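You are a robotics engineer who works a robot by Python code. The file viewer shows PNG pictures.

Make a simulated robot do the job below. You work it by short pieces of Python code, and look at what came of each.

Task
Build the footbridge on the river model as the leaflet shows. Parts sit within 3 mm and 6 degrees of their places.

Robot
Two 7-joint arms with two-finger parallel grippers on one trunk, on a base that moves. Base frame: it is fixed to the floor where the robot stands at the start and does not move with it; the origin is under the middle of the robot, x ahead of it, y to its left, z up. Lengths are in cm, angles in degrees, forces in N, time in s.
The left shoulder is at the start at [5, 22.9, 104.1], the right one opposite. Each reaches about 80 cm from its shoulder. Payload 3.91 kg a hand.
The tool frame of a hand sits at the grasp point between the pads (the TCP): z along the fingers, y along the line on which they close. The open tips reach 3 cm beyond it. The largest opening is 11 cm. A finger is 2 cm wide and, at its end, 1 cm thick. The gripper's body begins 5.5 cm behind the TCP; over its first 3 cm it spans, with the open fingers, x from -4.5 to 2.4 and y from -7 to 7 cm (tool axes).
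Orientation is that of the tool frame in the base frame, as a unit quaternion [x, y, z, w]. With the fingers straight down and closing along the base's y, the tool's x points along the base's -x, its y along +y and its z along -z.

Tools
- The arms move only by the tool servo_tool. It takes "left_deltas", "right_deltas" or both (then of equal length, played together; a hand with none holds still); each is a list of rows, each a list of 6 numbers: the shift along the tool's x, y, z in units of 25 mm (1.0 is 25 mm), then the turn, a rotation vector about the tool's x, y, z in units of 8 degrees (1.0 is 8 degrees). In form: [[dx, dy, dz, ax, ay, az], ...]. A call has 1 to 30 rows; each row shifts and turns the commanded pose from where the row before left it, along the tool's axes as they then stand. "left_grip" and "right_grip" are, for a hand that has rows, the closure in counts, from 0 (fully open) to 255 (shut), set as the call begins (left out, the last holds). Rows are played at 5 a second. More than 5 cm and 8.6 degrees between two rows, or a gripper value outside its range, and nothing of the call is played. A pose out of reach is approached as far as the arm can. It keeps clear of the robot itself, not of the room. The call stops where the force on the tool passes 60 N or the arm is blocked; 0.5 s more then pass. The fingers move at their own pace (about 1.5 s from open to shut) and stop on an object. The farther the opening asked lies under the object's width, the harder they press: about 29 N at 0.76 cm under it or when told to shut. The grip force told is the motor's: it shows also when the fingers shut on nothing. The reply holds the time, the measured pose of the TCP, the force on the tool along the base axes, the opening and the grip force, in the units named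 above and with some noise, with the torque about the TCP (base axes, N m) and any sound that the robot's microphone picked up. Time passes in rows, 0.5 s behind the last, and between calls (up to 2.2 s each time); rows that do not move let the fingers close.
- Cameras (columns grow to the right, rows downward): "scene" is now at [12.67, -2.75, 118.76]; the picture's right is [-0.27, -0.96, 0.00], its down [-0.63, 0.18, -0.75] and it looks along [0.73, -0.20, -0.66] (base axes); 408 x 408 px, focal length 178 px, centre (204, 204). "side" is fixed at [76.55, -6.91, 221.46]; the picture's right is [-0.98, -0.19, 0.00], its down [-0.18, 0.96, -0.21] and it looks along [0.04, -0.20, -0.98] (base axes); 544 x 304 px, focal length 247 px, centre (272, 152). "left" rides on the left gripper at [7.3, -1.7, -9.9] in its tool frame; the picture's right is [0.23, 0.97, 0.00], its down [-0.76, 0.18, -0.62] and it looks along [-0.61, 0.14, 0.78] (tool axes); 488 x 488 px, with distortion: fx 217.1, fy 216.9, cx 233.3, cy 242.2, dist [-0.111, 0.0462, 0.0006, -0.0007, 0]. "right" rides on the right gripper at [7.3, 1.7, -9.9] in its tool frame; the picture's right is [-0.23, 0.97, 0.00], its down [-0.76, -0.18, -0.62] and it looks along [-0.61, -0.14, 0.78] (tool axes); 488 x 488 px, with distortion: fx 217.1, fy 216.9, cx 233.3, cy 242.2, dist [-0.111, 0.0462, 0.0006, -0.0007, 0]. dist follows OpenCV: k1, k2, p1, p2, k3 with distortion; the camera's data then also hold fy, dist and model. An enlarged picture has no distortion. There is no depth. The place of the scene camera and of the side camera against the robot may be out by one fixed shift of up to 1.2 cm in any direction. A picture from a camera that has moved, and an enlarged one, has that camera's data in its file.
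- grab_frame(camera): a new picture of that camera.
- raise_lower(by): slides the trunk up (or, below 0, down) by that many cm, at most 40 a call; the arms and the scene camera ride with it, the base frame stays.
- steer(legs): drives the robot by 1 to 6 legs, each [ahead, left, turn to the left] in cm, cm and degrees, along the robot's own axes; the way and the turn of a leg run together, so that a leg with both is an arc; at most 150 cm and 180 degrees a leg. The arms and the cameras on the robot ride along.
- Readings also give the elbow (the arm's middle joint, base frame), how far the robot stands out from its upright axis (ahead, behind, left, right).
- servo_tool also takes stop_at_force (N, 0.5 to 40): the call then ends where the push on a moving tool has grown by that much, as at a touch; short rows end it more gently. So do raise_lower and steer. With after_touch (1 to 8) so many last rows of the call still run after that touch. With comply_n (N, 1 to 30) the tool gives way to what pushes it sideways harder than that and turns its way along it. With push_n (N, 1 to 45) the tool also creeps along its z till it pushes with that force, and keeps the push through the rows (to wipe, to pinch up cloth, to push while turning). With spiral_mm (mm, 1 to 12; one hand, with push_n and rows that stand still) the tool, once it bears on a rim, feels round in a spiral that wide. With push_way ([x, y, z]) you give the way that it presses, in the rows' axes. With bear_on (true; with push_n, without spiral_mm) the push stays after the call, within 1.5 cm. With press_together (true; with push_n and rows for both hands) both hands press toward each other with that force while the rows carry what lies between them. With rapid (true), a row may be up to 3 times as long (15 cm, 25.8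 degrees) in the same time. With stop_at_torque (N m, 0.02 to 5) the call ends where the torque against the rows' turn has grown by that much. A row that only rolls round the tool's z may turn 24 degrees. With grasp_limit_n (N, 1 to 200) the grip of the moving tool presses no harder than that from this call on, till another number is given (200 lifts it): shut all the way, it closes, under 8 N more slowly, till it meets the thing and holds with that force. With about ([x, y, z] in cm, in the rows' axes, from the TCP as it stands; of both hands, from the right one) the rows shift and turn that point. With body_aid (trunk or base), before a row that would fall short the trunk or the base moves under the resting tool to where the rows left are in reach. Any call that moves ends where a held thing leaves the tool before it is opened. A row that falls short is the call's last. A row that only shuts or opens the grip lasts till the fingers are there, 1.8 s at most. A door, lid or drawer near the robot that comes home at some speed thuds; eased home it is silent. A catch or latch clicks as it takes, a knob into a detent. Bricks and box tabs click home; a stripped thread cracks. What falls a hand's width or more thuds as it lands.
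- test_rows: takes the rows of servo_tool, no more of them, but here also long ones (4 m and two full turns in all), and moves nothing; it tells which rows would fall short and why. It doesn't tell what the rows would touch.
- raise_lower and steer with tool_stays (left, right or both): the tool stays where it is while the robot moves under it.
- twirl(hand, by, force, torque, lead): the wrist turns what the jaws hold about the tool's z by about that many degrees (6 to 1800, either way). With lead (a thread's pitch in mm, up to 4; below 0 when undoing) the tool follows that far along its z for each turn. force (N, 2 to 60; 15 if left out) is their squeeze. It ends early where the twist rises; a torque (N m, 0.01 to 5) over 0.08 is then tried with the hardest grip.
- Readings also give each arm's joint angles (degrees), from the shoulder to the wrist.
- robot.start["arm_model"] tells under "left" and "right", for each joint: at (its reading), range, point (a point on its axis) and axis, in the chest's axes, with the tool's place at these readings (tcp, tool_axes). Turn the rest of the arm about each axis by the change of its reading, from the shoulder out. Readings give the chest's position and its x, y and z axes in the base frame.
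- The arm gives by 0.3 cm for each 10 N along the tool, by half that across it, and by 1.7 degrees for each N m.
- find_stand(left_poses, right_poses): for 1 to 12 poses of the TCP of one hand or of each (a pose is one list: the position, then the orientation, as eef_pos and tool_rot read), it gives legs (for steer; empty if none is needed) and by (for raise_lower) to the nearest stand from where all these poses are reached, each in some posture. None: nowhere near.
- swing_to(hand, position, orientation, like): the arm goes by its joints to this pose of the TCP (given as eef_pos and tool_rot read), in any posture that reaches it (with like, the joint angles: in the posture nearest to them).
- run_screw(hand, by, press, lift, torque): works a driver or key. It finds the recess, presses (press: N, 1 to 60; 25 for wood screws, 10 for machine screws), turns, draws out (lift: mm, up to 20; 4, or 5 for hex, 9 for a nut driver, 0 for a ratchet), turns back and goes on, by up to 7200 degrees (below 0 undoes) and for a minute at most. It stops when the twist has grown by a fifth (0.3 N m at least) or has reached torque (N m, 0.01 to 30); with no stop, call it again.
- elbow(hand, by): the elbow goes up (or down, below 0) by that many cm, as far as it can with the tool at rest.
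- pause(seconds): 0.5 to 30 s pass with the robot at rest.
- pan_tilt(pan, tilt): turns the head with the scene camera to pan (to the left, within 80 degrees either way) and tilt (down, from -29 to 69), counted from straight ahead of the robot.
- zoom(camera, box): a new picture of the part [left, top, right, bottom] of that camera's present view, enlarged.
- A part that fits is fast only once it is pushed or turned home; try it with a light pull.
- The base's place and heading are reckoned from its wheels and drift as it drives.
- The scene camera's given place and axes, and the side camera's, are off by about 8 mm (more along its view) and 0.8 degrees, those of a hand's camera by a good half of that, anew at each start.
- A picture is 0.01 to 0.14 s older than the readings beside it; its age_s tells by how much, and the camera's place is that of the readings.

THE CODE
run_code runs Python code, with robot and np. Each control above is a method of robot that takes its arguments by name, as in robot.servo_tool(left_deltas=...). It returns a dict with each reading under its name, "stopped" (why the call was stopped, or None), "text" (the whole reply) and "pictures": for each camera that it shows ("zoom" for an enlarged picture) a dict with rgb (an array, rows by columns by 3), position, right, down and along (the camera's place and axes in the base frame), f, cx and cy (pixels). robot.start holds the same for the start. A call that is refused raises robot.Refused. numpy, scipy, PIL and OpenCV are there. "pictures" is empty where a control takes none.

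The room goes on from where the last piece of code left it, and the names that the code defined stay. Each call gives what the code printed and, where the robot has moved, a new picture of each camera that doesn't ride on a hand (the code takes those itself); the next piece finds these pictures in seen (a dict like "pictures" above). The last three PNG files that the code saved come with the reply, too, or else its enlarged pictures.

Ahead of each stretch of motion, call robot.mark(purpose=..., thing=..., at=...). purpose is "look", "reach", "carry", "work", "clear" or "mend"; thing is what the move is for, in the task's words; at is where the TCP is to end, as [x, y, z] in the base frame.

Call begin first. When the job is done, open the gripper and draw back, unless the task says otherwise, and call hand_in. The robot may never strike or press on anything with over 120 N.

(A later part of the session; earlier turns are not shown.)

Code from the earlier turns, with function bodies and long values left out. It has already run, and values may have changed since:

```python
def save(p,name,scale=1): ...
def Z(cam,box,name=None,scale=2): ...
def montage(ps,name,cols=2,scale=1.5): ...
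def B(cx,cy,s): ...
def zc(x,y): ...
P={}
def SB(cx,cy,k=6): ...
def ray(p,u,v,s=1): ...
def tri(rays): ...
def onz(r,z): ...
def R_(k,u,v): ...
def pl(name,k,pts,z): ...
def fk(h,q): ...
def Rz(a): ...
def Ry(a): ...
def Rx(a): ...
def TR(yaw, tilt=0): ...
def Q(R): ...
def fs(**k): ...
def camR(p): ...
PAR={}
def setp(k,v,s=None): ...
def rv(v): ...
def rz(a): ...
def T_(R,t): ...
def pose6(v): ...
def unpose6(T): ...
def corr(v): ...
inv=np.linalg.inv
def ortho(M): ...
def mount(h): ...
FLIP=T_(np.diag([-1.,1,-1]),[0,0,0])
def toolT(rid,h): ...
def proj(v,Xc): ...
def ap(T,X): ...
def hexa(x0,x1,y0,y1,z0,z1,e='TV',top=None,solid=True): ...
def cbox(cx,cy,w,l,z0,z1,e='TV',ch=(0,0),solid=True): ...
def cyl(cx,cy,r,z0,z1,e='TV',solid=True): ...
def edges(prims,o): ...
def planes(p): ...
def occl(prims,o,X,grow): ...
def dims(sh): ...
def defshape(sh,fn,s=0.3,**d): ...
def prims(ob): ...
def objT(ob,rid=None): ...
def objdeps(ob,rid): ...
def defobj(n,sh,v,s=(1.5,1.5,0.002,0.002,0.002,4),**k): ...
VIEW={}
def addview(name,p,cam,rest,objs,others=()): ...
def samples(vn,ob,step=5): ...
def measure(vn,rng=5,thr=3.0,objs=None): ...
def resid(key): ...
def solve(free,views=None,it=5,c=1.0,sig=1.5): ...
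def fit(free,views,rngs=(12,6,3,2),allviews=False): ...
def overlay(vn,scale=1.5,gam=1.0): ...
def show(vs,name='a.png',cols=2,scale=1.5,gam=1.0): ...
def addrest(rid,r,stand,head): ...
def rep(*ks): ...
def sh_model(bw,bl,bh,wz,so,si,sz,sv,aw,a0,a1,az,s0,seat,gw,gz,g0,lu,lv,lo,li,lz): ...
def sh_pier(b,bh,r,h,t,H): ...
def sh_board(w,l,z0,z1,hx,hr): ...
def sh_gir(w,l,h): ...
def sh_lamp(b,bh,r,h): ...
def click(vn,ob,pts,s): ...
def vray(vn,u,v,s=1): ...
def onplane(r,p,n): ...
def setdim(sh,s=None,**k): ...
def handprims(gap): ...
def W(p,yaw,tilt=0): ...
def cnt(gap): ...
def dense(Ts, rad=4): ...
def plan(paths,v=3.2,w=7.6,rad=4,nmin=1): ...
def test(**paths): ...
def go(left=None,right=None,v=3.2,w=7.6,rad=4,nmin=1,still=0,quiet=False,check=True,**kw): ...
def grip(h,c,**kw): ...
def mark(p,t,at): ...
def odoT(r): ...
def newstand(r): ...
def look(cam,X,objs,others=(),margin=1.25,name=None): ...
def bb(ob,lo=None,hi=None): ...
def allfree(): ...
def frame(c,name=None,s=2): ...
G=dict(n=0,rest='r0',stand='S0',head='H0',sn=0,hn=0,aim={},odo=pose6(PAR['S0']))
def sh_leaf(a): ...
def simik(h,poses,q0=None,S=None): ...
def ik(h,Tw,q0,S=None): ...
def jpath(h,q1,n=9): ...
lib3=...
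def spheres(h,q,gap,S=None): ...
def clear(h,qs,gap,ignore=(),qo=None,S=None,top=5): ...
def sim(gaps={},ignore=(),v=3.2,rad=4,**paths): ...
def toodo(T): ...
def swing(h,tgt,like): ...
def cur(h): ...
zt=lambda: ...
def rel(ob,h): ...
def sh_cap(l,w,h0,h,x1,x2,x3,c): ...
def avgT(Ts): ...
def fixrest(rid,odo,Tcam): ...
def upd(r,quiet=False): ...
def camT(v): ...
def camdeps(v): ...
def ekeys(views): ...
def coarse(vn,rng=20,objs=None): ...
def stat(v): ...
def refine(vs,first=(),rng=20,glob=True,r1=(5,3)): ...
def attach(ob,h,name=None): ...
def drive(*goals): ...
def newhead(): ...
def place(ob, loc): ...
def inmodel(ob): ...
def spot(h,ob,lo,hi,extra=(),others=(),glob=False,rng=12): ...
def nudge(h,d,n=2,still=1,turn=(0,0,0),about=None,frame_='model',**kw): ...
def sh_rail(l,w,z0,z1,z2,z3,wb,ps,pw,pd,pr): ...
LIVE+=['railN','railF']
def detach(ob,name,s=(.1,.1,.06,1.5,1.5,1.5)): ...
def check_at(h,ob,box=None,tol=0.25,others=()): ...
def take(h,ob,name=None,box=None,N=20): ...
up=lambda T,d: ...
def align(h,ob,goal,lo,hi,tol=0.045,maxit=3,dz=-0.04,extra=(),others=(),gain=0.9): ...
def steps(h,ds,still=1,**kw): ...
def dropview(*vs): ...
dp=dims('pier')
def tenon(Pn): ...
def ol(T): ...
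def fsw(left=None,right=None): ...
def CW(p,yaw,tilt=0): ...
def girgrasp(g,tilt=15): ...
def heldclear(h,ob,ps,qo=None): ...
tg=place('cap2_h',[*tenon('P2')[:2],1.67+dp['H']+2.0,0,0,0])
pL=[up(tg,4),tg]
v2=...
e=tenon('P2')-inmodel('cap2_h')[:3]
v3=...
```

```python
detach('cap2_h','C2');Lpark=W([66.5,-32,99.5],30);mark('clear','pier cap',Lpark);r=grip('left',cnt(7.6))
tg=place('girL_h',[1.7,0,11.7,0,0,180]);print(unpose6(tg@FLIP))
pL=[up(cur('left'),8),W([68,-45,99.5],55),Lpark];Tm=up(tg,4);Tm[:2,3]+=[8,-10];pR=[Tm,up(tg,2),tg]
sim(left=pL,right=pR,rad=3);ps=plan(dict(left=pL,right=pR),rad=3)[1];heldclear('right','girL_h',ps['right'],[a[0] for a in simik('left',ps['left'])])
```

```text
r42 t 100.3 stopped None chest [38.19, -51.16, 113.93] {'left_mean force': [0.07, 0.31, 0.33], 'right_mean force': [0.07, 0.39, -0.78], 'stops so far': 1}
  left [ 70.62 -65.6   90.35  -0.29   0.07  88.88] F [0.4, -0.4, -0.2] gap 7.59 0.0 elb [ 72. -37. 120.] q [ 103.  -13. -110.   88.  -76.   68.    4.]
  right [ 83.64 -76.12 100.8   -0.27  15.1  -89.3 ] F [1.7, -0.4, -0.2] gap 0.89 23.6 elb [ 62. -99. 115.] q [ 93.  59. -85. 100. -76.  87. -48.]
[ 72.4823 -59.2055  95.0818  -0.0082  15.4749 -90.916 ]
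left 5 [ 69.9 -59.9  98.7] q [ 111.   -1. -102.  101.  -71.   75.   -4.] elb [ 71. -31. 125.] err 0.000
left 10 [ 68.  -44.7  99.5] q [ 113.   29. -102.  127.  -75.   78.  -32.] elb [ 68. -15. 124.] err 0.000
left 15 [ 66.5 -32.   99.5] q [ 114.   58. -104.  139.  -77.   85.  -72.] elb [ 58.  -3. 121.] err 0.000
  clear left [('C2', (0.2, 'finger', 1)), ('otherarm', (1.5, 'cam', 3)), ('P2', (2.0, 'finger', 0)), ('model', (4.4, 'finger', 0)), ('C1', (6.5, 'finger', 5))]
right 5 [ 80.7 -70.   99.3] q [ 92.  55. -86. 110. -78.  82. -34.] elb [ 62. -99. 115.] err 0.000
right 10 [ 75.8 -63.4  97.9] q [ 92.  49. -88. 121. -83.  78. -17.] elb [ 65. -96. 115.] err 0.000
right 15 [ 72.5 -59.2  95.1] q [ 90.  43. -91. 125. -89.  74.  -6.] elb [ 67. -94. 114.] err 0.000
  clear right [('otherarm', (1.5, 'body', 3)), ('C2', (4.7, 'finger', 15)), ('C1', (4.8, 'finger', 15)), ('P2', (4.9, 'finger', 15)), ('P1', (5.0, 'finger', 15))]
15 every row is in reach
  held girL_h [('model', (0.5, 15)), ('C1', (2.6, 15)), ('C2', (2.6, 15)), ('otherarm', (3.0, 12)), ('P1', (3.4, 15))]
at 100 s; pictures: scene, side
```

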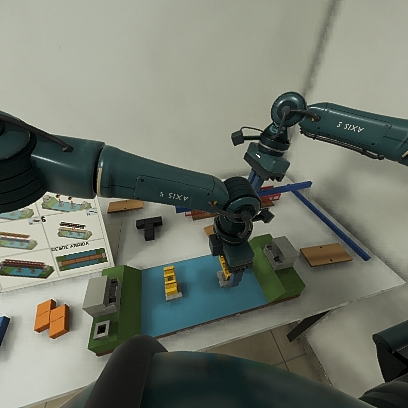

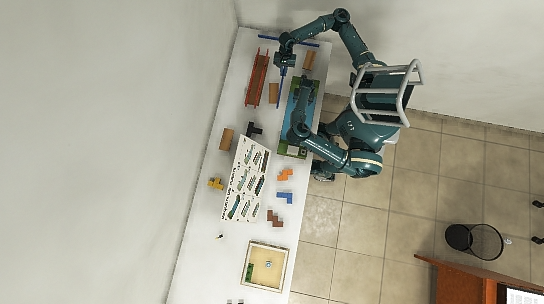

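```python
r=go(left=pL,rad=3,v=3.8)
tg=place('girL_h',[1.7,0,11.9,0,0,180]);mark('carry','girder',up(tg,-3.3))
r=go(right=[up(tg,2.5),tg],rad=3,still=1)
def girviews(ob):
    oth=['P1','P2']+[k for k in('G1',) if k in LIVE]
    return [look('right',bb('C1',(-3.5,-3,0),(3.5,3,5)),[ob,'C1'],oth),look('right',bb('model',(-8.3,-3,1),(8.3,14,3)),[ob,'model'],oth+['C1','C2'],margin=1.0),
     look('scene',bb('model',(-3,15,6),(3,24,14)),[ob,'model'],oth),look('scene',bb('model',(-3,-24,6),(3,-15,14)),[ob,'model'],oth),
     look('left',bb('model',(-3,16,8),(3,24,14)),[ob,'model'],oth),look('side',bb('model',(-3,15,6),(3,24,14)),[ob,'model'],oth)]
v2=refine(girviews('girL_h')+[look('scene',bb('C2'),['C2','model'],['P2','girL_h'])],['girL_h','C2'],rng=10);print(inmodel('girL_h'));rep('girL_h','d_gir','C2',*ekeys(v2));show(v2,'a.png',4,1.0)
```

```text
r43 t 103.4 stopped None chest [38.2, -51.17, 113.93] {'stops so far': 1}
  left [ 66.54 -32.07  99.63   0.02   0.14  30.04] F [-0.3, 0.0, -0.9] gap 7.59 0.0 elb [ 59.  -2. 120.] q [ 113.   59. -103.  139.  -77.   86.  -72.]
  right [ 83.67 -76.21 100.74  -0.29  15.12 -89.35] F [0.8, -0.3, -1.3] gap 0.89 23.4 elb [ 62. -99. 115.] q [ 93.  59. -85. 100. -76.  87. -48.]
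  miss left [ 0.04 -0.07  0.13] [-0.05  0.13  0.04]
r44 t 105.5 stopped None chest [38.28, -51.09, 114.05] {'stops so far': 1}
  left [ 66.54 -32.07  99.74   0.13   0.16  30.16] F [0.1, -0.4, 0.6] gap 7.59 0.0 elb [ 59.  -3. 121.] q [ 114.   58. -104.  139.  -77.   85.  -72.]
  right [ 72.55 -59.05  95.28  -0.06  15.39 -90.94] F [-0.1, 0.3, 0.1] gap 0.89 23.6 elb [ 69. -93. 114.] q [ 90.  42. -92. 125. -89.  73.  -6.]
  miss right [ 0.06  0.15 -0.  ] [-0.08  0.05 -0.02]
   r44_ri95: girL_h 234/261 0.15, C1 218/225 0.13
   r44_ri96: girL_h 226/253 0.14, model 192/193 0.13
   r44_sc97: girL_h 115/122 0.63, model 216/223 0.26
   r44_sc98: girL_h 138/144 0.41, model 143/147 0.28
   r44_le99: girL_h 148/213 0.25, model 261/279 0.16
   r44_si100: girL_h 84/91 0.52, model 112/132 0.29
   r44_sc101: C2 171/177 0.15, model 62/64 0.11
[  1.798   0.128  11.803   0.11    0.127 179.924]
girL_h [  0.454   0.018  -3.471  15.498   0.024 -90.072] sd [0.025 0.014 0.034 0.073 0.047 0.05 ]
d_gir w=0.929(0.003) l=40.003(0.041) h=1.728(0.007)
C2 [ 0.049 -6.917  7.226  0.065  0.005 -0.24 ] sd [0.033 0.021 0.052 0.542 0.438 0.23 ]
e_r44_left [ 0.014 -0.     0.008  0.001  0.024  0.008] sd [0.034 0.032 0.034 0.054 0.052 0.05 ]
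e_r44_right [-0.005 -0.012  0.039 -0.118  0.006 -0.022] sd [0.03  0.029 0.034 0.047 0.052 0.046]
e_r44_scene [ 0.018 -0.038 -0.03   0.007 -0.003 -0.   ] sd [0.059 0.059 0.058 0.028 0.028 0.025]
at 106 s; pictures: scene, side
```

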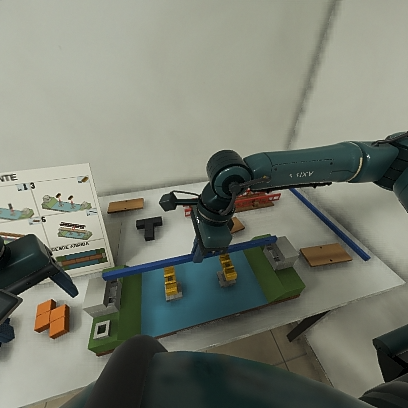

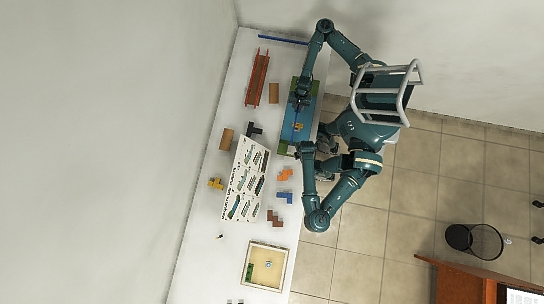

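```python
show(v2[:2]+v2[4:5],'a.png',3,1.15);show(v2[2:4],'b.png',2,2);rep('d_model')
```

```text
d_model bw=16.675(0.012) bl=47.831(0.034) bh=1.701(0.009) wz=1.649(0.011) so=3.998(0.004) si=2.080(0.004) sz=2.907(0.009) sv=6.999(0.006) aw=5.972(0.009) a0=20.068(0.015) a1=23.784(0.017) az=11.224(0.012) s0=18.622(0.016) seat=8.548(0.300) gw=16.538(0.016) gz=6.000(0.012) g0=15.000(0.300) lu=-5.979(0.007) lv=21.201(0.015) lo=2.596(0.008) li=1.454(0.011) lz=7.225(0.013)
at 106 s; pictures: a.png, b.png
```

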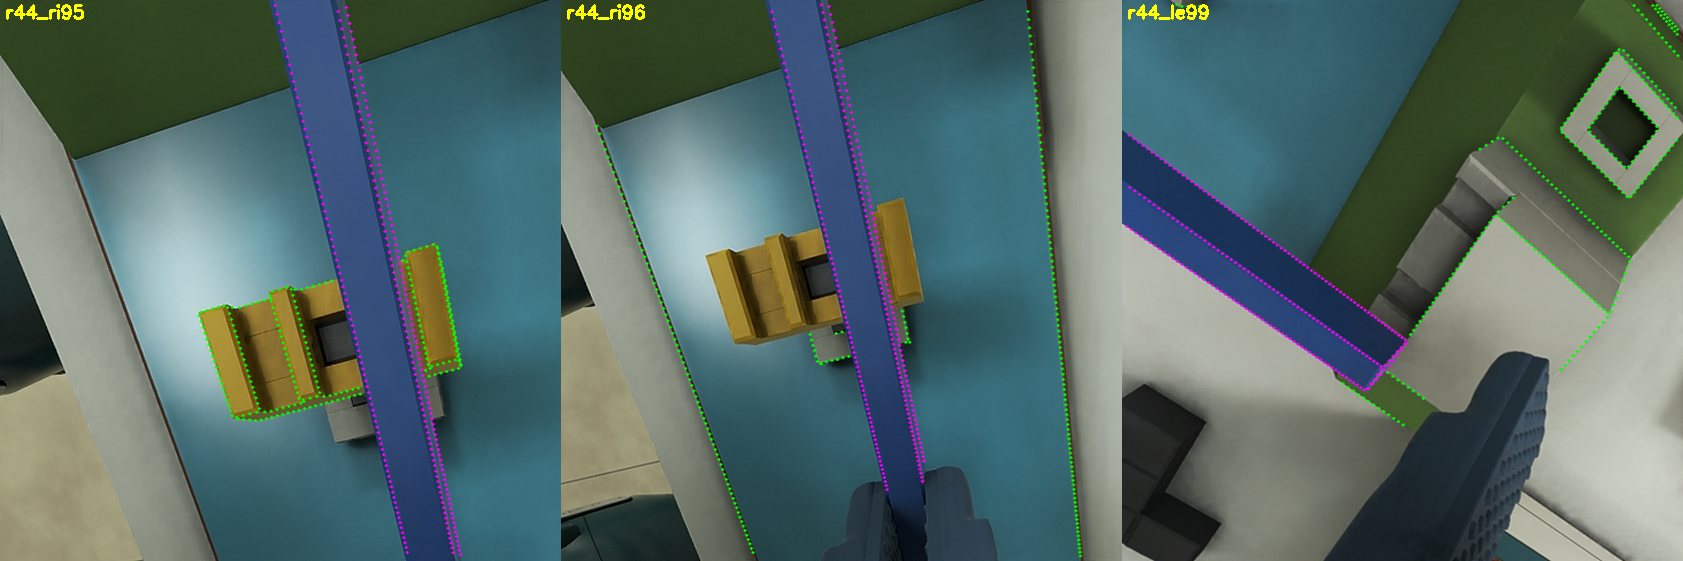

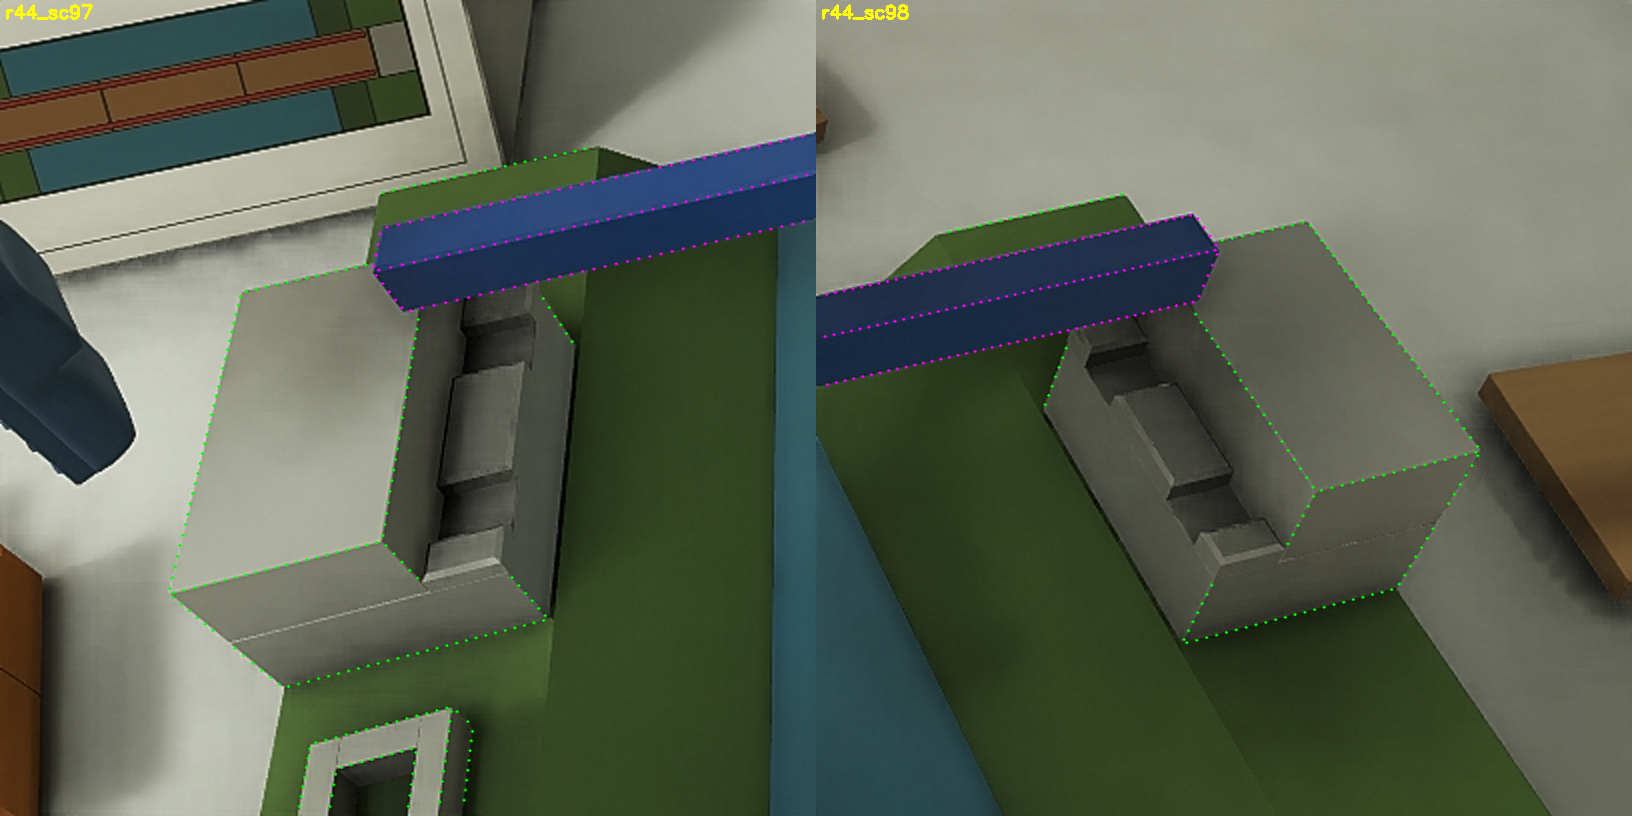

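```python
def girlook(ob,show_=True):
    vs=refine(girviews(ob)[1:5],[ob],rng=8,glob=False);m=inmodel(ob);T=pose6(m)
    print('girder',m,'ends',ap(T,[0,-20,0]),ap(T,[0,20,0]),'hand',np.round(PAR[ob],2))
    if show_:show(vs,'a.png',4,1.0)
    return vs
r=steps('right',[[-0.035,-0.055,-0.2]]*2,still=2);v3=girlook('girL_h')
```

```text
r45 t 106.4 stopped None chest [38.28, -51.09, 114.05] {'left_mean force': [0.07, -0.13, -0.16], 'right_mean force': [-0.1, 0.29, -1.0], 'stops so far': 1}
  asked [-0.07 -0.11 -0.4 ] moved [-0.14 -0.1  -0.25] F [0.2, -0.2, 0.3] tq [0.01, -0.01, -0.01] gap 0.89
   r45_ri103: girL_h 232/250 0.15, model 190/195 0.10
   r45_sc104: girL_h 110/118 0.61, model 219/224 0.26
   r45_sc105: girL_h 132/146 0.29, model 139/145 0.26
   r45_le106: girL_h 148/215 0.25, model 268/288 0.16
girder [  1.675  -0.027  11.493   0.092   0.087 179.94 ] ends [ 1.696  19.973  11.4609] [  1.654  -20.027   11.5251] hand [  0.47   0.02  -3.5   15.39   0.01 -90.07]
at 106 s; pictures: scene, side, a.png
```

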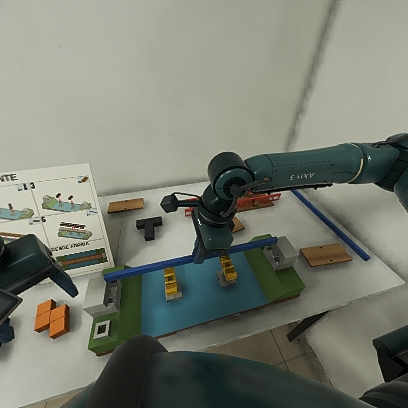

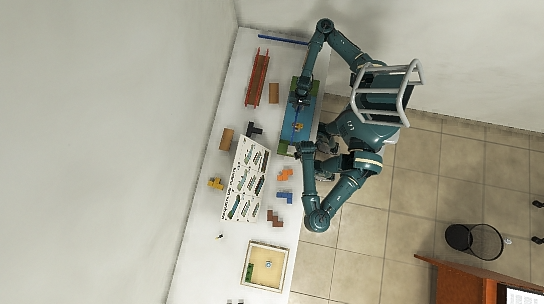

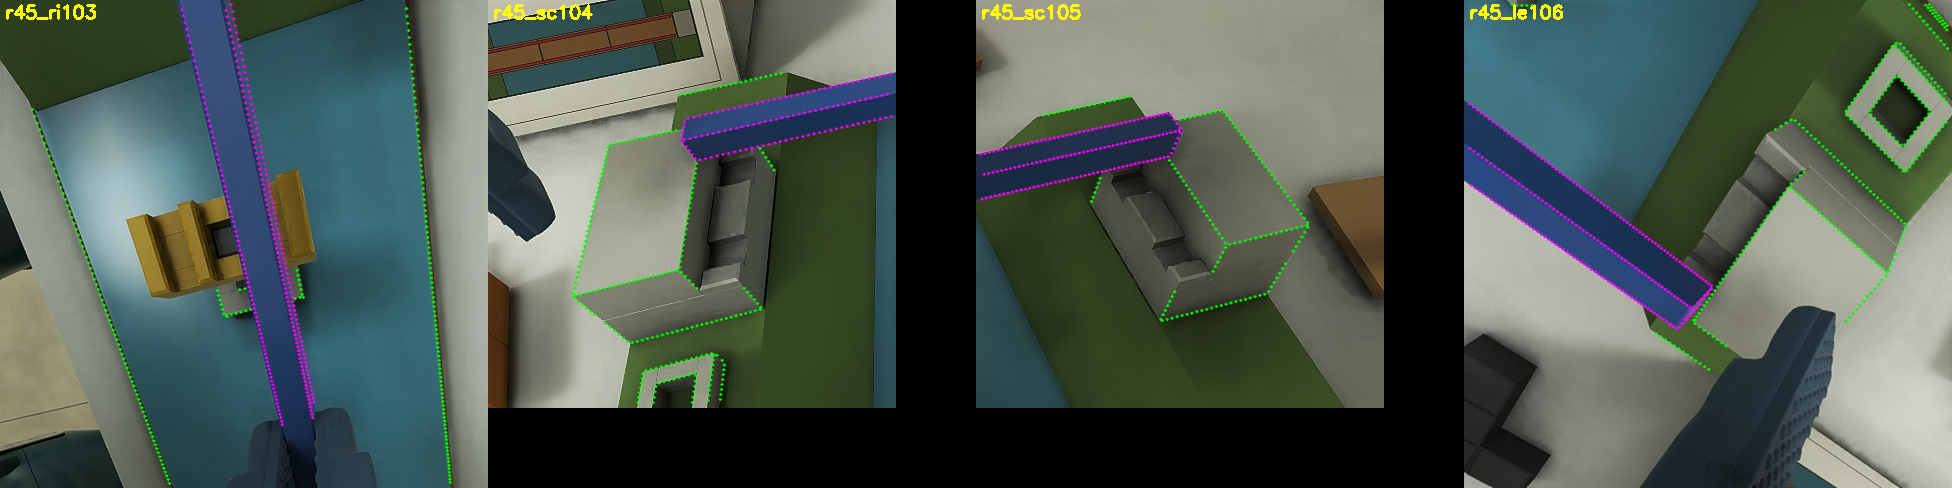

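```python
r=steps('right',[[0.01,0.005,-0.13]]*4+[[0,0,-0.3]]*5,stop_at_force=3);v3=girlook('girL_h')
```

```text
r46 t 108.5 stopped stopped in row 8 (right hand): the force on the tool changed by as much as was asked; the commanded pose now lies on the row's line, as far along as the tool got chest [38.28, -51.06, 114.05] {'stops so far': 1}
  asked [ 0.04  0.02 -2.02] moved [ 0.05 -0.05 -1.19] F [0.3, 3.2, -1.3] tq [0.06, -0.01, 0.01] gap 0.89
   r46_ri109: girL_h 227/245 0.14, model 197/201 0.07
   r46_sc110: girL_h 109/111 0.77, model 218/226 0.23
   r46_sc111: girL_h 134/139 0.34, model 144/149 0.23
   r46_le112: girL_h 155/228 0.32, model 271/288 0.16
girder [   1.724   -0.054   10.351    0.412    0.163 -179.961] ends [ 1.7106 19.9455 10.2072] [  1.7374 -20.0535  10.4948] hand [  0.46   0.02  -3.5   15.95   0.01 -90.05]
at 109 s; pictures: scene, side, a.png
```

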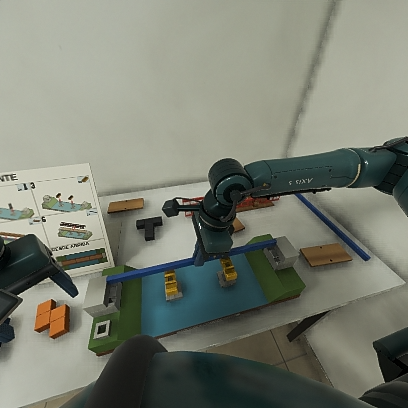

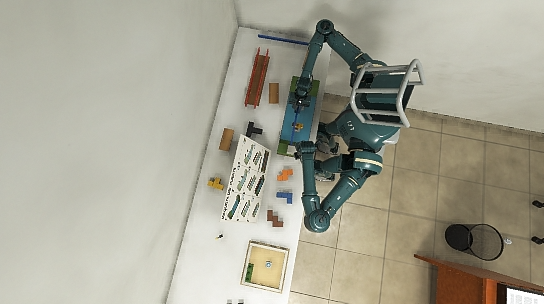

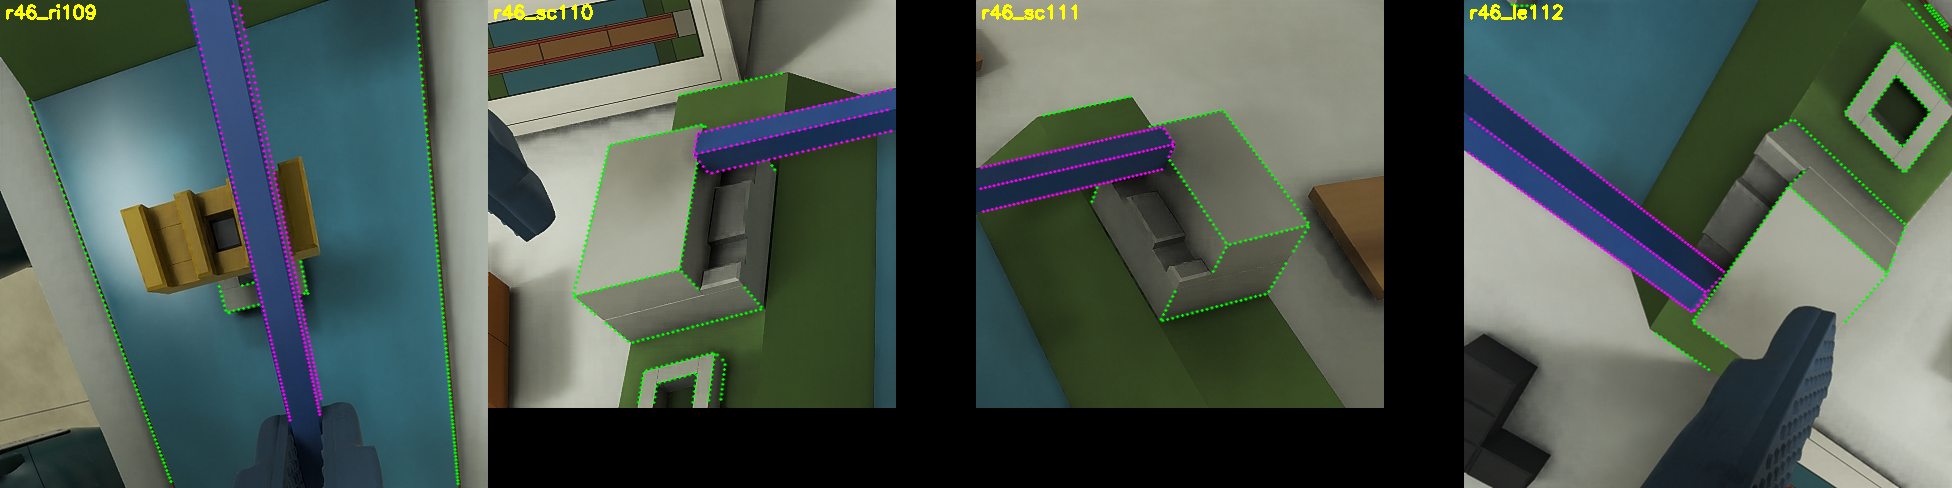

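```python
r=nudge('right',[-0.01,0.1,-0.1],n=1,still=0,turn=(-0.35,0,0),about=objT('girL_h',G['rest'])[:3,3])
r=steps('right',[[0,0,-0.27]]*3,stop_at_force=3);v3=girlook('girL_h')
```

```text
r47 t 109.0 stopped None chest [38.28, -51.09, 114.05] {'stops so far': 1}
  asked [-0.01  0.1  -0.1 ] moved [ 0.01  0.07 -0.1 ] F [0.9, 1.3, 0.6] tq [-0.02, -0.02, 0.1] gap 0.89
r48 t 110.2 stopped None chest [38.28, -51.09, 114.05] {'stops so far': 1}
  asked [ 0.    0.   -0.81] moved [ 0.02 -0.05 -0.74] F [0.3, -0.5, 0.0] tq [0.01, 0.0, -0.01] gap 0.89
   r48_ri115: girL_h 231/242 0.18, model 205/211 0.07
   r48_sc116: girL_h 88/107 0.67, model 234/239 0.21
   r48_sc117: girL_h 130/133 0.29, model 148/151 0.24
   r48_le118: girL_h 134/240 0.20, model 323/344 0.17
girder [  1.678  -0.049   9.411   0.64    0.093 179.952] ends [ 1.6949 19.9497  9.1876] [  1.6611 -20.0477   9.6344] hand [  0.47   0.02  -3.53  16.     0.02 -90.03]
at 110 s; pictures: scene, side, a.png
```

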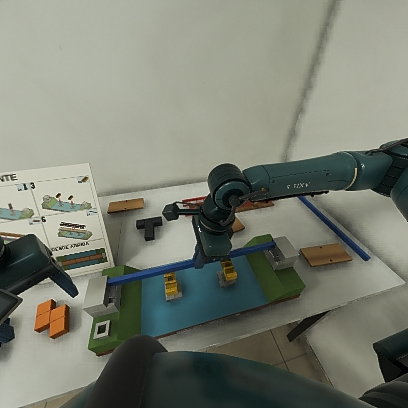

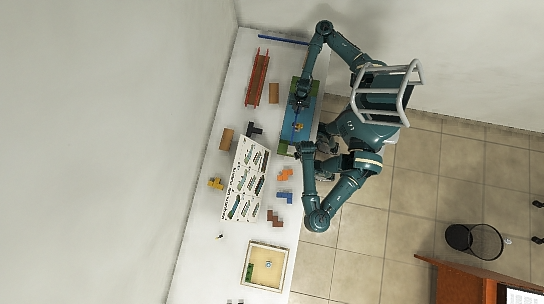

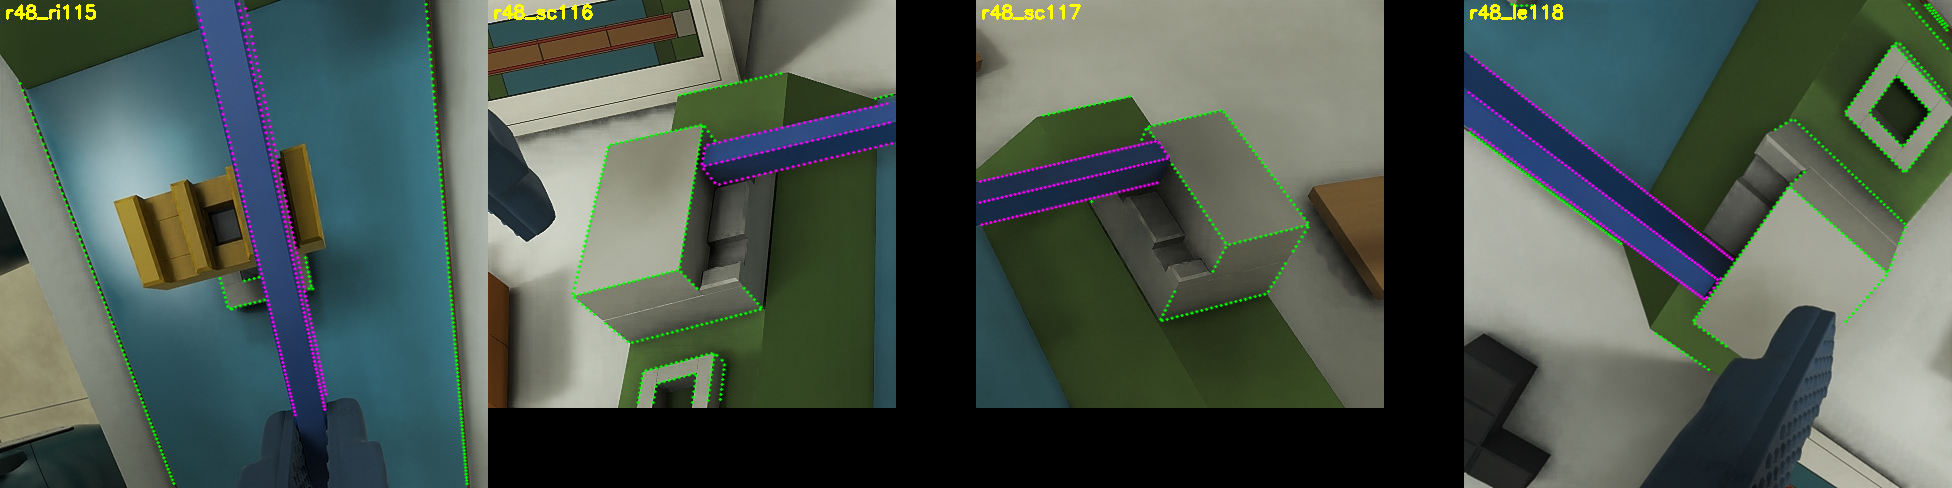

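```python
r=nudge('right',[0.03,0.04,-1.05],n=7,turn=(0.55,0,0),about=objT('girL_h',G['rest'])[:3,3],stop_at_force=4);v3=girlook('girL_h')
```

```text
r49 t 112.2 stopped stopped in row 7 (right hand): the force on the tool changed by as much as was asked; the commanded pose now lies on the row's line, as far along as the tool got chest [38.27, -51.09, 114.05] {'stops so far': 1, 'stopped in row 7 (right hand)': "the force on the tool changed by as much as was asked; the commanded pose now lies on the row's line, as far along as the tool got"}
  asked [ 0.03  0.04 -1.05] moved [ 0.03  0.04 -0.78] F [-0.1, 0.3, 0.1] tq [0.07, -0.01, 0.0] gap 0.89
   r49_ri121: girL_h 163/225 0.36, model 206/212 0.08
   r49_sc122: girL_h 87/98 0.66, model 235/240 0.23
   r49_sc123: girL_h 101/117 0.50, model 155/159 0.23
   r49_le124: girL_h 152/233 0.39, model 329/346 0.17
girder [   1.65    -0.003    8.622   -0.226    0.115 -179.882] ends [ 1.6087 19.9968  8.7009] [  1.6913 -20.0028   8.5431] hand [  0.46  -0.04  -3.48  15.5    0.03 -89.91]
at 112 s; pictures: scene, side, a.png
```

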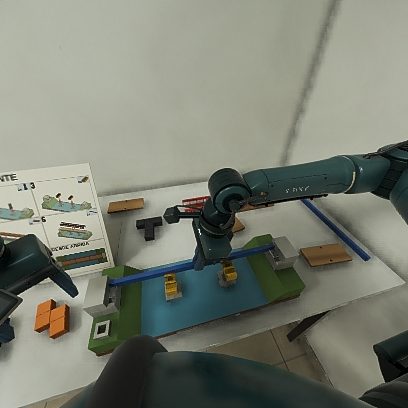

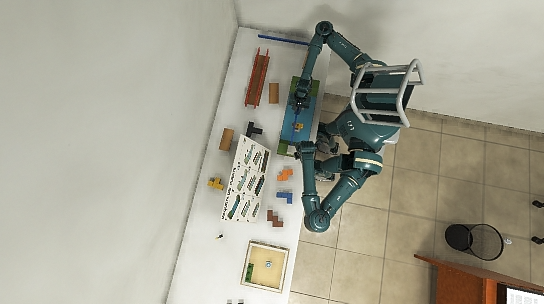

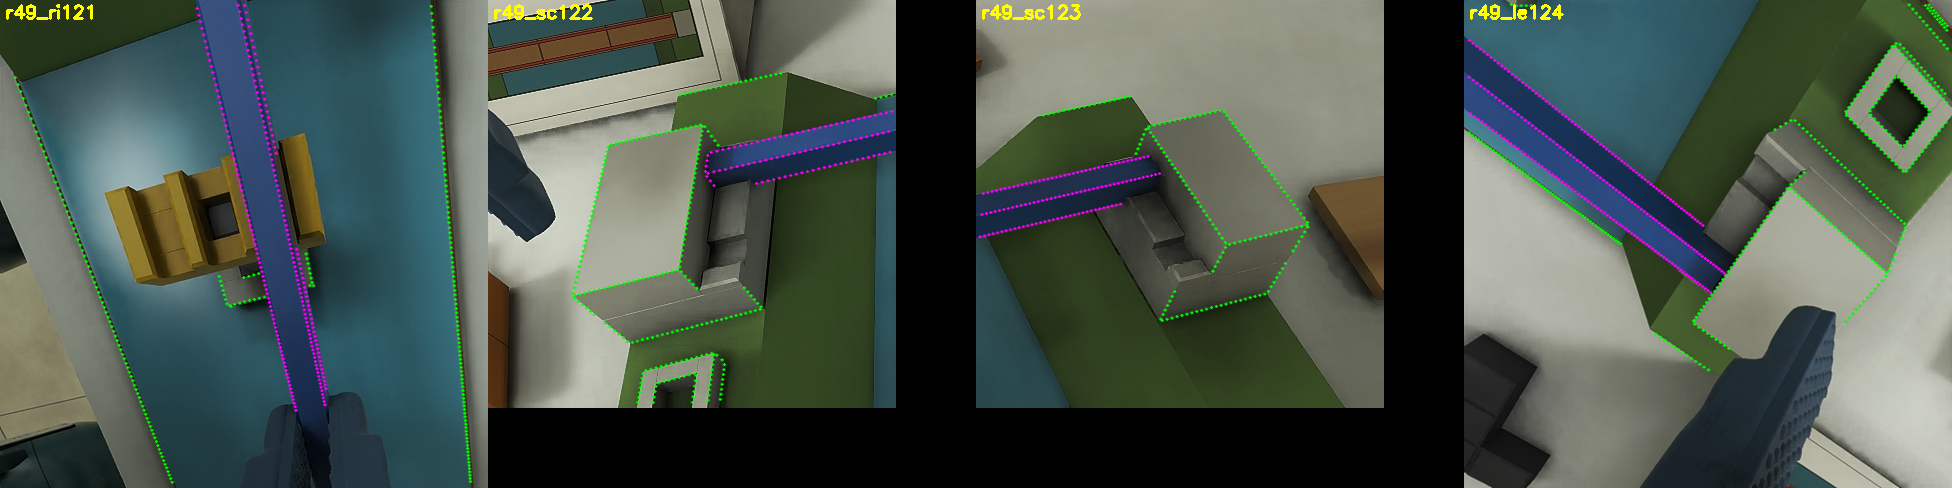

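```python
defobj('G1','gir',[1.7,0,8.6,0,0,0],(.05,.06,.1,.3,.3,.2),on='model');LIVE.append('G1')
dropview(*[v for v in VIEW if VIEW[v]['rest'] in('r45','r46','r48','r49')])
mark('clear','girder',up(cur('right'),5));r=grip('right',cnt(2.4))
va=look('scene',np.array([[100,-112,80],[122,-118,100]]),[]);vb=look('side',np.array([[110,-110,80],[122,-118,105]]),[]);vc=look('side',np.array([[45,-110,0],[20,-118,12]]),[])
vd=look('scene',ap(cur('right'),np.array([[-6,-7,-14],[6,7,-3]])),[]);ve=look('left',ap(cur('right'),np.array([[-6,-7,-14],[6,7,-3]])),[])
addview('c0',P['c0'],'scene','r0',[]);addview('s_corner',P['s_corner'],'side','r0',[]);addview('c_hand',P['c_hand'],'scene','r0',[]);addview('s_hand',P['s_hand'],'side','r0',[])
Tl=inv(toolT('r0','left'));Tr=inv(toolT('r0','right'))
for u in[(150,152),(863,170),(108,0),(855,5)]:
    o,d=vray('c_hand',*u,2.5);print('body',onplane((ap(Tl,o),Tl[:3,:3]@d),np.array([2.3,0,0]),np.array([1,0,0])))
for u in[(500,185),(560,615),(400,600),(462,182)]:
    o,d=vray('s_hand',*u,2.5);print('body top',[np.round(onplane((ap(Tr,o),Tr[:3,:3]@d),np.array([0,0,z]),np.array([0,0,1])),2) for z in(-6,-8,-11)])
show([va,vb,vc,vd],'a.png',2,1.6);rep('girR')
```

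```text
r50 t 112.8 stopped None chest [38.28, -51.09, 114.05] {'left_mean force': [-0.05, 0.2, -0.08], 'right_mean force': [-0.21, 0.06, 0.15], 'stops so far': 1}
  left [ 66.53 -32.04  99.72   0.06   0.16  30.18] F [0.4, 0.3, -0.1] gap 7.59 0.1 elb [ 59.  -3. 121.] q [ 114.   58. -104.  139.  -77.   85.  -72.]
  right [ 72.42 -59.16  92.12   0.02  15.74 -90.87] F [0.4, 0.2, 0.5] gap 2.38 0.0 elb [ 68. -93. 113.] q [ 86.  43. -94. 125. -94.  71.  -6.]
behind left
body [ 2.3     5.7046 -5.6673]
body [ 2.3    -5.3316 -5.6667]
body [ 2.3     5.5887 -7.2285]
body [ 2.3    -5.4213 -7.5507]
body top [array([-0.64, -6.82, -6.  ]), array([-1.49, -6.12, -8.  ]), array([ -2.76,  -5.08, -11.  ])]
body top [array([ 2.08,  5.19, -6.  ]), array([ 1.18,  5.65, -8.  ]), array([ -0.17,   6.34, -11.  ])]
body top [array([-2.3 ,  5.57, -6.  ]), array([-3.12,  6.03, -8.  ]), array([ -4.34,   6.71, -11.  ])]
body top [array([-1.71, -6.71, -6.  ]), array([-2.53, -6.01, -8.  ]), array([ -3.77,  -4.97, -11.  ])]
girR [  85.449 -109.068    0.       0.       0.      89.718] sd [0.116 0.09  0.002 0.002 0.002 0.095]
at 113 s; pictures: scene, side, a.png
```

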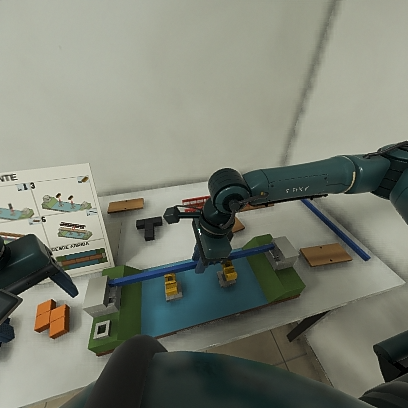

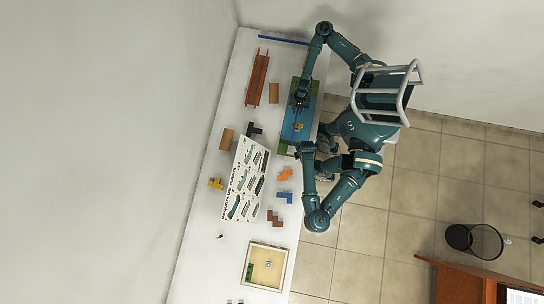

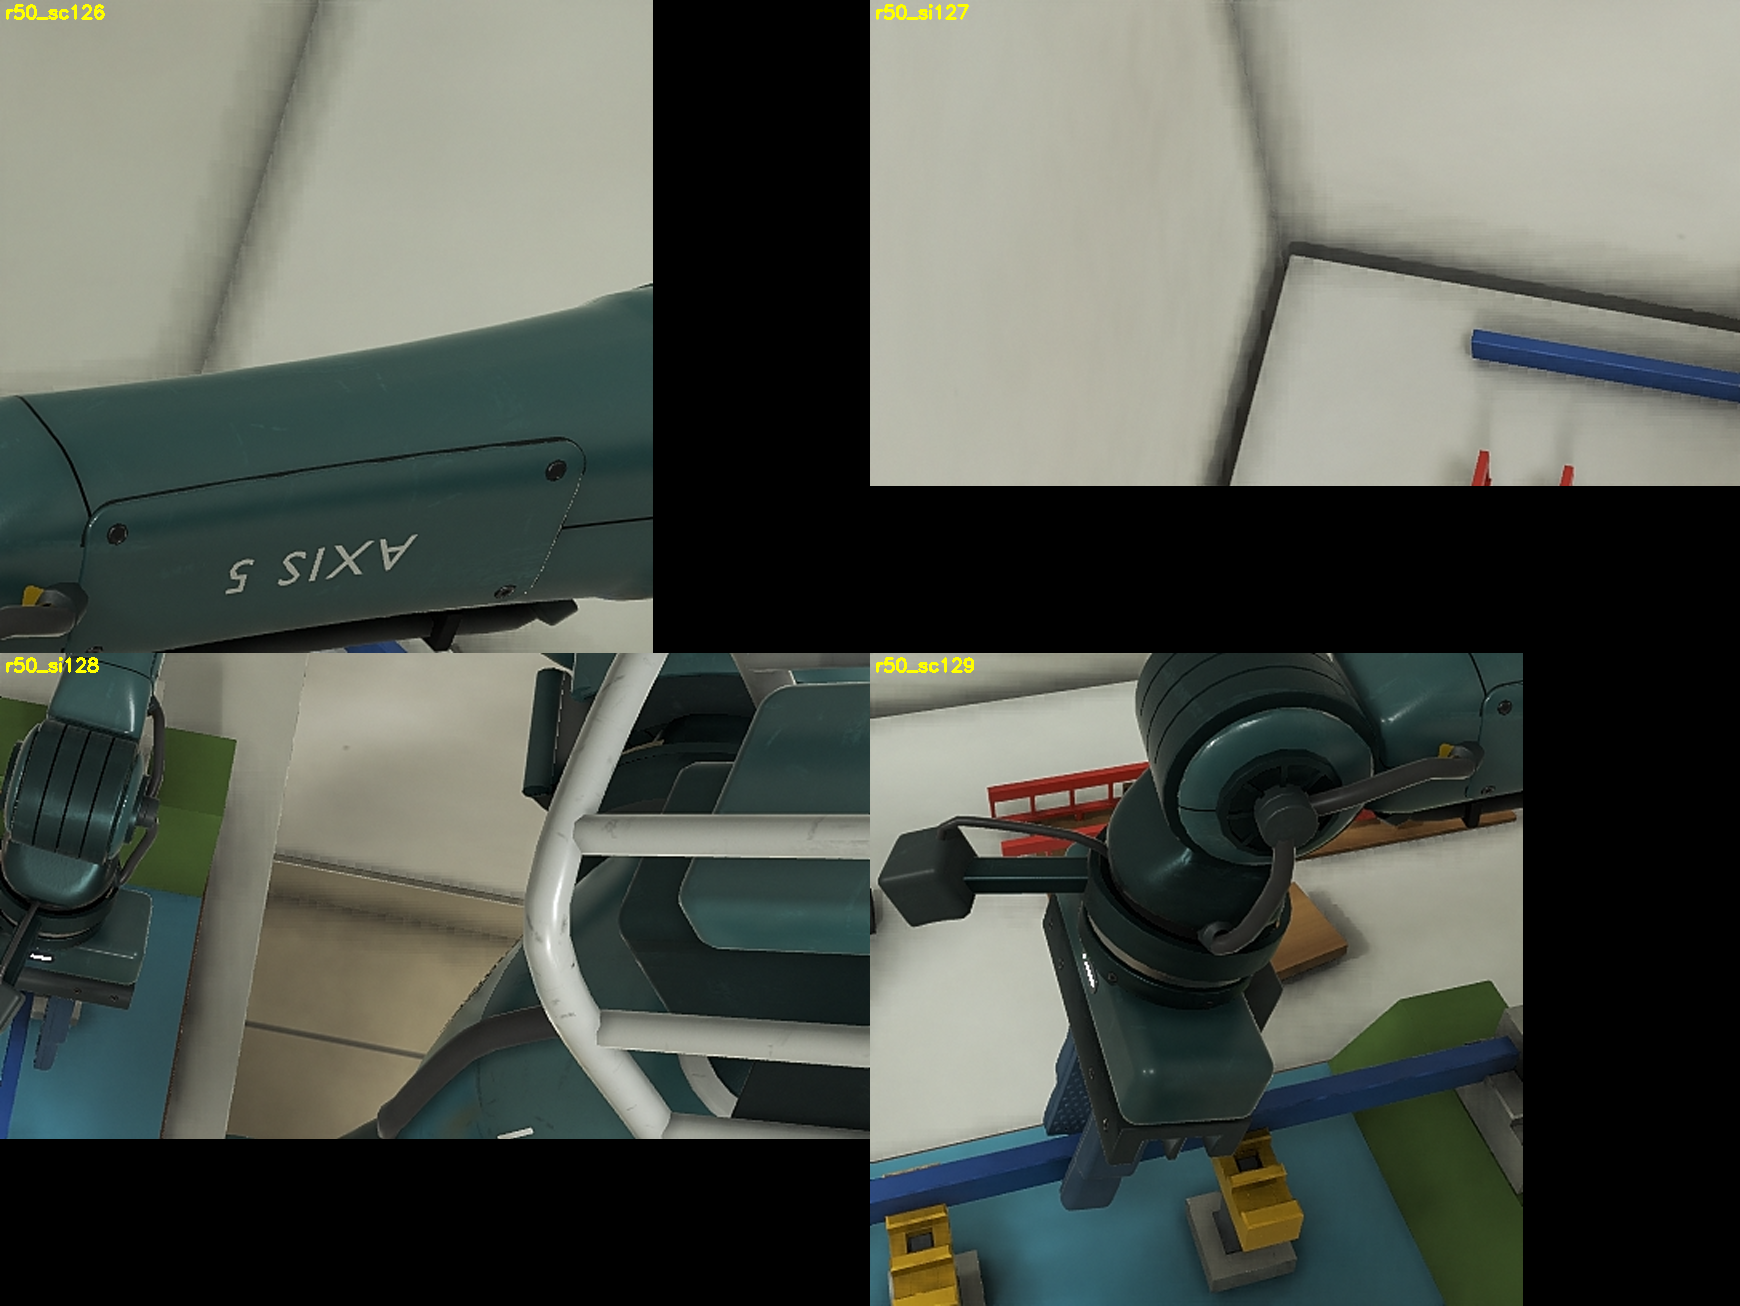

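```python
rs=[vray(va,320,0,1.6),vray(va,202,372,1.6),vray(vb,360,0,1.6),vray(vb,406,215,1.6),vray('c_rail',1188,0,3),vray('c_rail',1037,376,3)]
A=np.array([[-d[1],d[0]] for o,d in rs]);A/=np.linalg.norm(A,axis=1)[:,None];b=np.array([a@o[:2] for a,(o,d) in zip(A,rs)]);x=np.linalg.lstsq(A,b,rcond=None)[0];print('corner',x,A@x-b)
print('table corner',onz(vray(vb,1291-870,256,1.6),zt()),onz(vray(vb,868,331,1.6),zt()),onz(vray('s3',1358,186,2.5),zt()))
print('skirting',onz(vray(vc,400,918-653,1.6),0),[onplane(vray(vc,400,876-653,1.6),np.array([0,y,0]),np.array([0,1,0])) for y in(-116,-117)])
gr=PAR['girR'];Tg=girgrasp(gr,0)
for sw in(-100,-115,-130):
    q,e,el=ik('right',Tg,[90,55,sw,45,-90,75,0]);print(np.round(q),e,el)
```

```text
corner [ 120.7014 -116.3625] [ 0.0159  0.0813 -0.1025  0.1247  0.0335 -0.1508]
table corner [ 119.2241 -114.2663   79.9605] [  88.14   -114.023    79.9605] [  60.1924 -113.4688   79.9605]
skirting [  34.1221 -114.2476    0.    ] [array([  35.7206, -116.    ,    5.3734]), array([  35.3488, -117.    ,    3.4013])]
[  81.   65. -100.   53.  -82.   73.  -11.] 0.0003809999293607307 [  57.7001 -101.457   111.1769]
[  86.   64. -109.   53.  -77.   70.  -12.] 0.0003531095425544357 [  58.0579 -101.3357  112.1484]
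[  90.   63. -118.   53.  -72.   68.  -12.] 0.00038905964728519184 [  58.4656 -101.1431  113.0917]
at 113 s; pictures: none, as the robot has not moved
```

```python
src=lib3.replace("for y in(-3.3,0,3.3):L.append((ap(T,[0,y,-8]),3,'body'))","L+=[(ap(T,[x,y,z]),2.2,'body') for y in(-3.6,0,3.6) for x,z in((.6,-7.3),(-.6,-7.3),(-2.2,-9.5),(.6,-9.5))]").replace("C[:,1]+115.4","C[:,1]+115.95")
exec(src)
Tg=W([gr[0],gr[1],zt()+3.4],gr[5]+90);Tg[:3,:3]=Rx(-2)@Tg[:3,:3];Tg[:2,3]-=Tg[:2,2]*2.4;print(Tg)
Th=up(Tg,3.3);Th[1,3]+=0.4
pR=[up(cur('right'),6),W([87,-70,97],-130,-5),W([87,-97,93],-180.3),Th]
sim(right=pR+[Tg],rad=3)
```

```text
[[   1.       -0.0049    0.       85.4485]
 [  -0.0049   -0.9994   -0.0349 -108.9838]
 [   0.0002    0.0349   -0.9994   83.3605]
 [   0.        0.        0.        1.    ]]
right 7 [ 83.8 -67.6  97.2] q [ 95.  45. -92. 105. -86.  83.   1.] elb [ 66. -95. 116.] err 0.000
right 15 [ 87.  -91.1  93.9] q [ 93.  64. -97.  86. -88.  85.  12.] elb [  58. -101.  115.] err 0.000
right 23 [  85.4 -109.    83.4] q [  80.   65. -100.   56.  -85.   72.   -9.] elb [  57. -102.  111.] err 0.001
  clear right [('girR', (0.0, 'finger', 22)), ('G1', (0.1, 'finger', 1)), ('table', (0.3, 'finger', 23)), ('wallR', (1.4, 'body', 23)), ('C2', (3.9, 'finger', 0))]
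23 every row is in reach
at 113 s; pictures: scene, side
```

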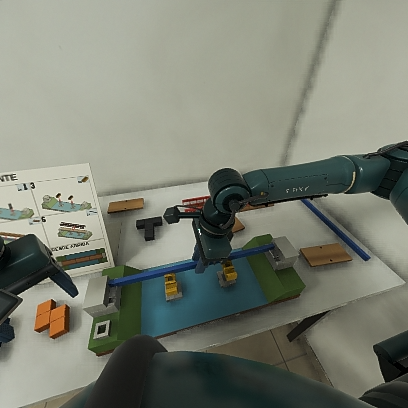

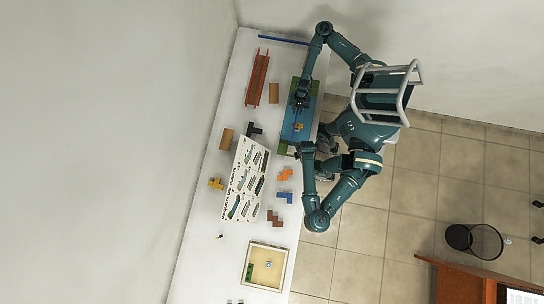

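```python
Th=up(Tg,4);Th[1,3]+=1.0;pR[-1]=Th
mark('reach','girder',Tg);r=go(right=pR,rad=3,still=1)
v2=refine([look('right',bb('girR',(-1,-9,0),(1,3,2)),['girR']),look('right',bb('boardR'),['boardR']),
  look('scene',bb('model',(-3,4,6),(3,24,12)),['G1','model','C1'],['P1']),look('scene',bb('model',(-3,-24,6),(3,-4,12)),['G1','model','C2'],['P2']),look('left',bb('model',(-3,14,8),(3,24,12)),['G1','model'])],['G1'],rng=14)
print(rel('girR','right'));rep('girR','G1','C1','C2',*ekeys(v2));show(v2,'a.png',3,1.2)
```

```text
r51 t 117.7 stopped None chest [38.28, -51.16, 113.86] {'stops so far': 1}
  left [ 66.52 -32.06  99.68   0.05   0.12  30.18] F [-1.1, 0.4, 0.5] gap 7.59 0.0 elb [ 59.  -3. 121.] q [ 114.   58. -104.  139.  -77.   85.  -72.]
  right [  85.4  -107.88   87.29    2.08   -0.19  179.78] F [0.0, 0.6, -0.7] gap 2.38 0.0 elb [  58. -102.  113.] q [ 84.  68. -97.  62. -88.  78.  -5.]
  miss right [-0.04  0.11 -0.07] [-0.08  0.2   0.06]
   r51_ri134: girR 237/264 0.10
   r51_ri135: boardR 13/36 0.95
   r51_sc136: G1 143/144 0.21, model 310/373 0.22, C1 72/79 0.27
   r51_sc137: G1 161/164 0.25, model 234/287 0.22, C2 81/91 0.36
   r51_le138: G1 237/255 0.46, model 393/423 0.15
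[ -0.09    0.803  -7.394  -0.196  -2.109 -90.085]
girR [  85.406 -109.001    0.       0.       0.      89.665] sd [0.113 0.08  0.002 0.002 0.002 0.082]
G1 [ 1.66  -0.006  8.63   0.094 -0.54   0.07 ] sd [0.028 0.04  0.052 0.191 0.228 0.109]
C1 [   0.001    7.043    7.22    -0.04     0.035 -179.809] sd [0.009 0.01  0.015 0.245 0.198 0.098]
C2 [ 0.043 -6.909  7.221  0.093 -0.067 -0.207] sd [0.032 0.02  0.052 0.501 0.418 0.216]
e_r51_left [-0.016  0.022  0.004  0.002  0.045  0.044] sd [0.03  0.029 0.031 0.047 0.048 0.043]
e_r51_right [ 0.001  0.051 -0.012 -0.006  0.004 -0.014] sd [0.049 0.041 0.046 0.059 0.059 0.05 ]
e_r51_scene [-0.002  0.014  0.023 -0.007  0.005 -0.006] sd [0.05  0.05  0.048 0.028 0.027 0.023]
at 118 s; pictures: scene, side, a.png
```

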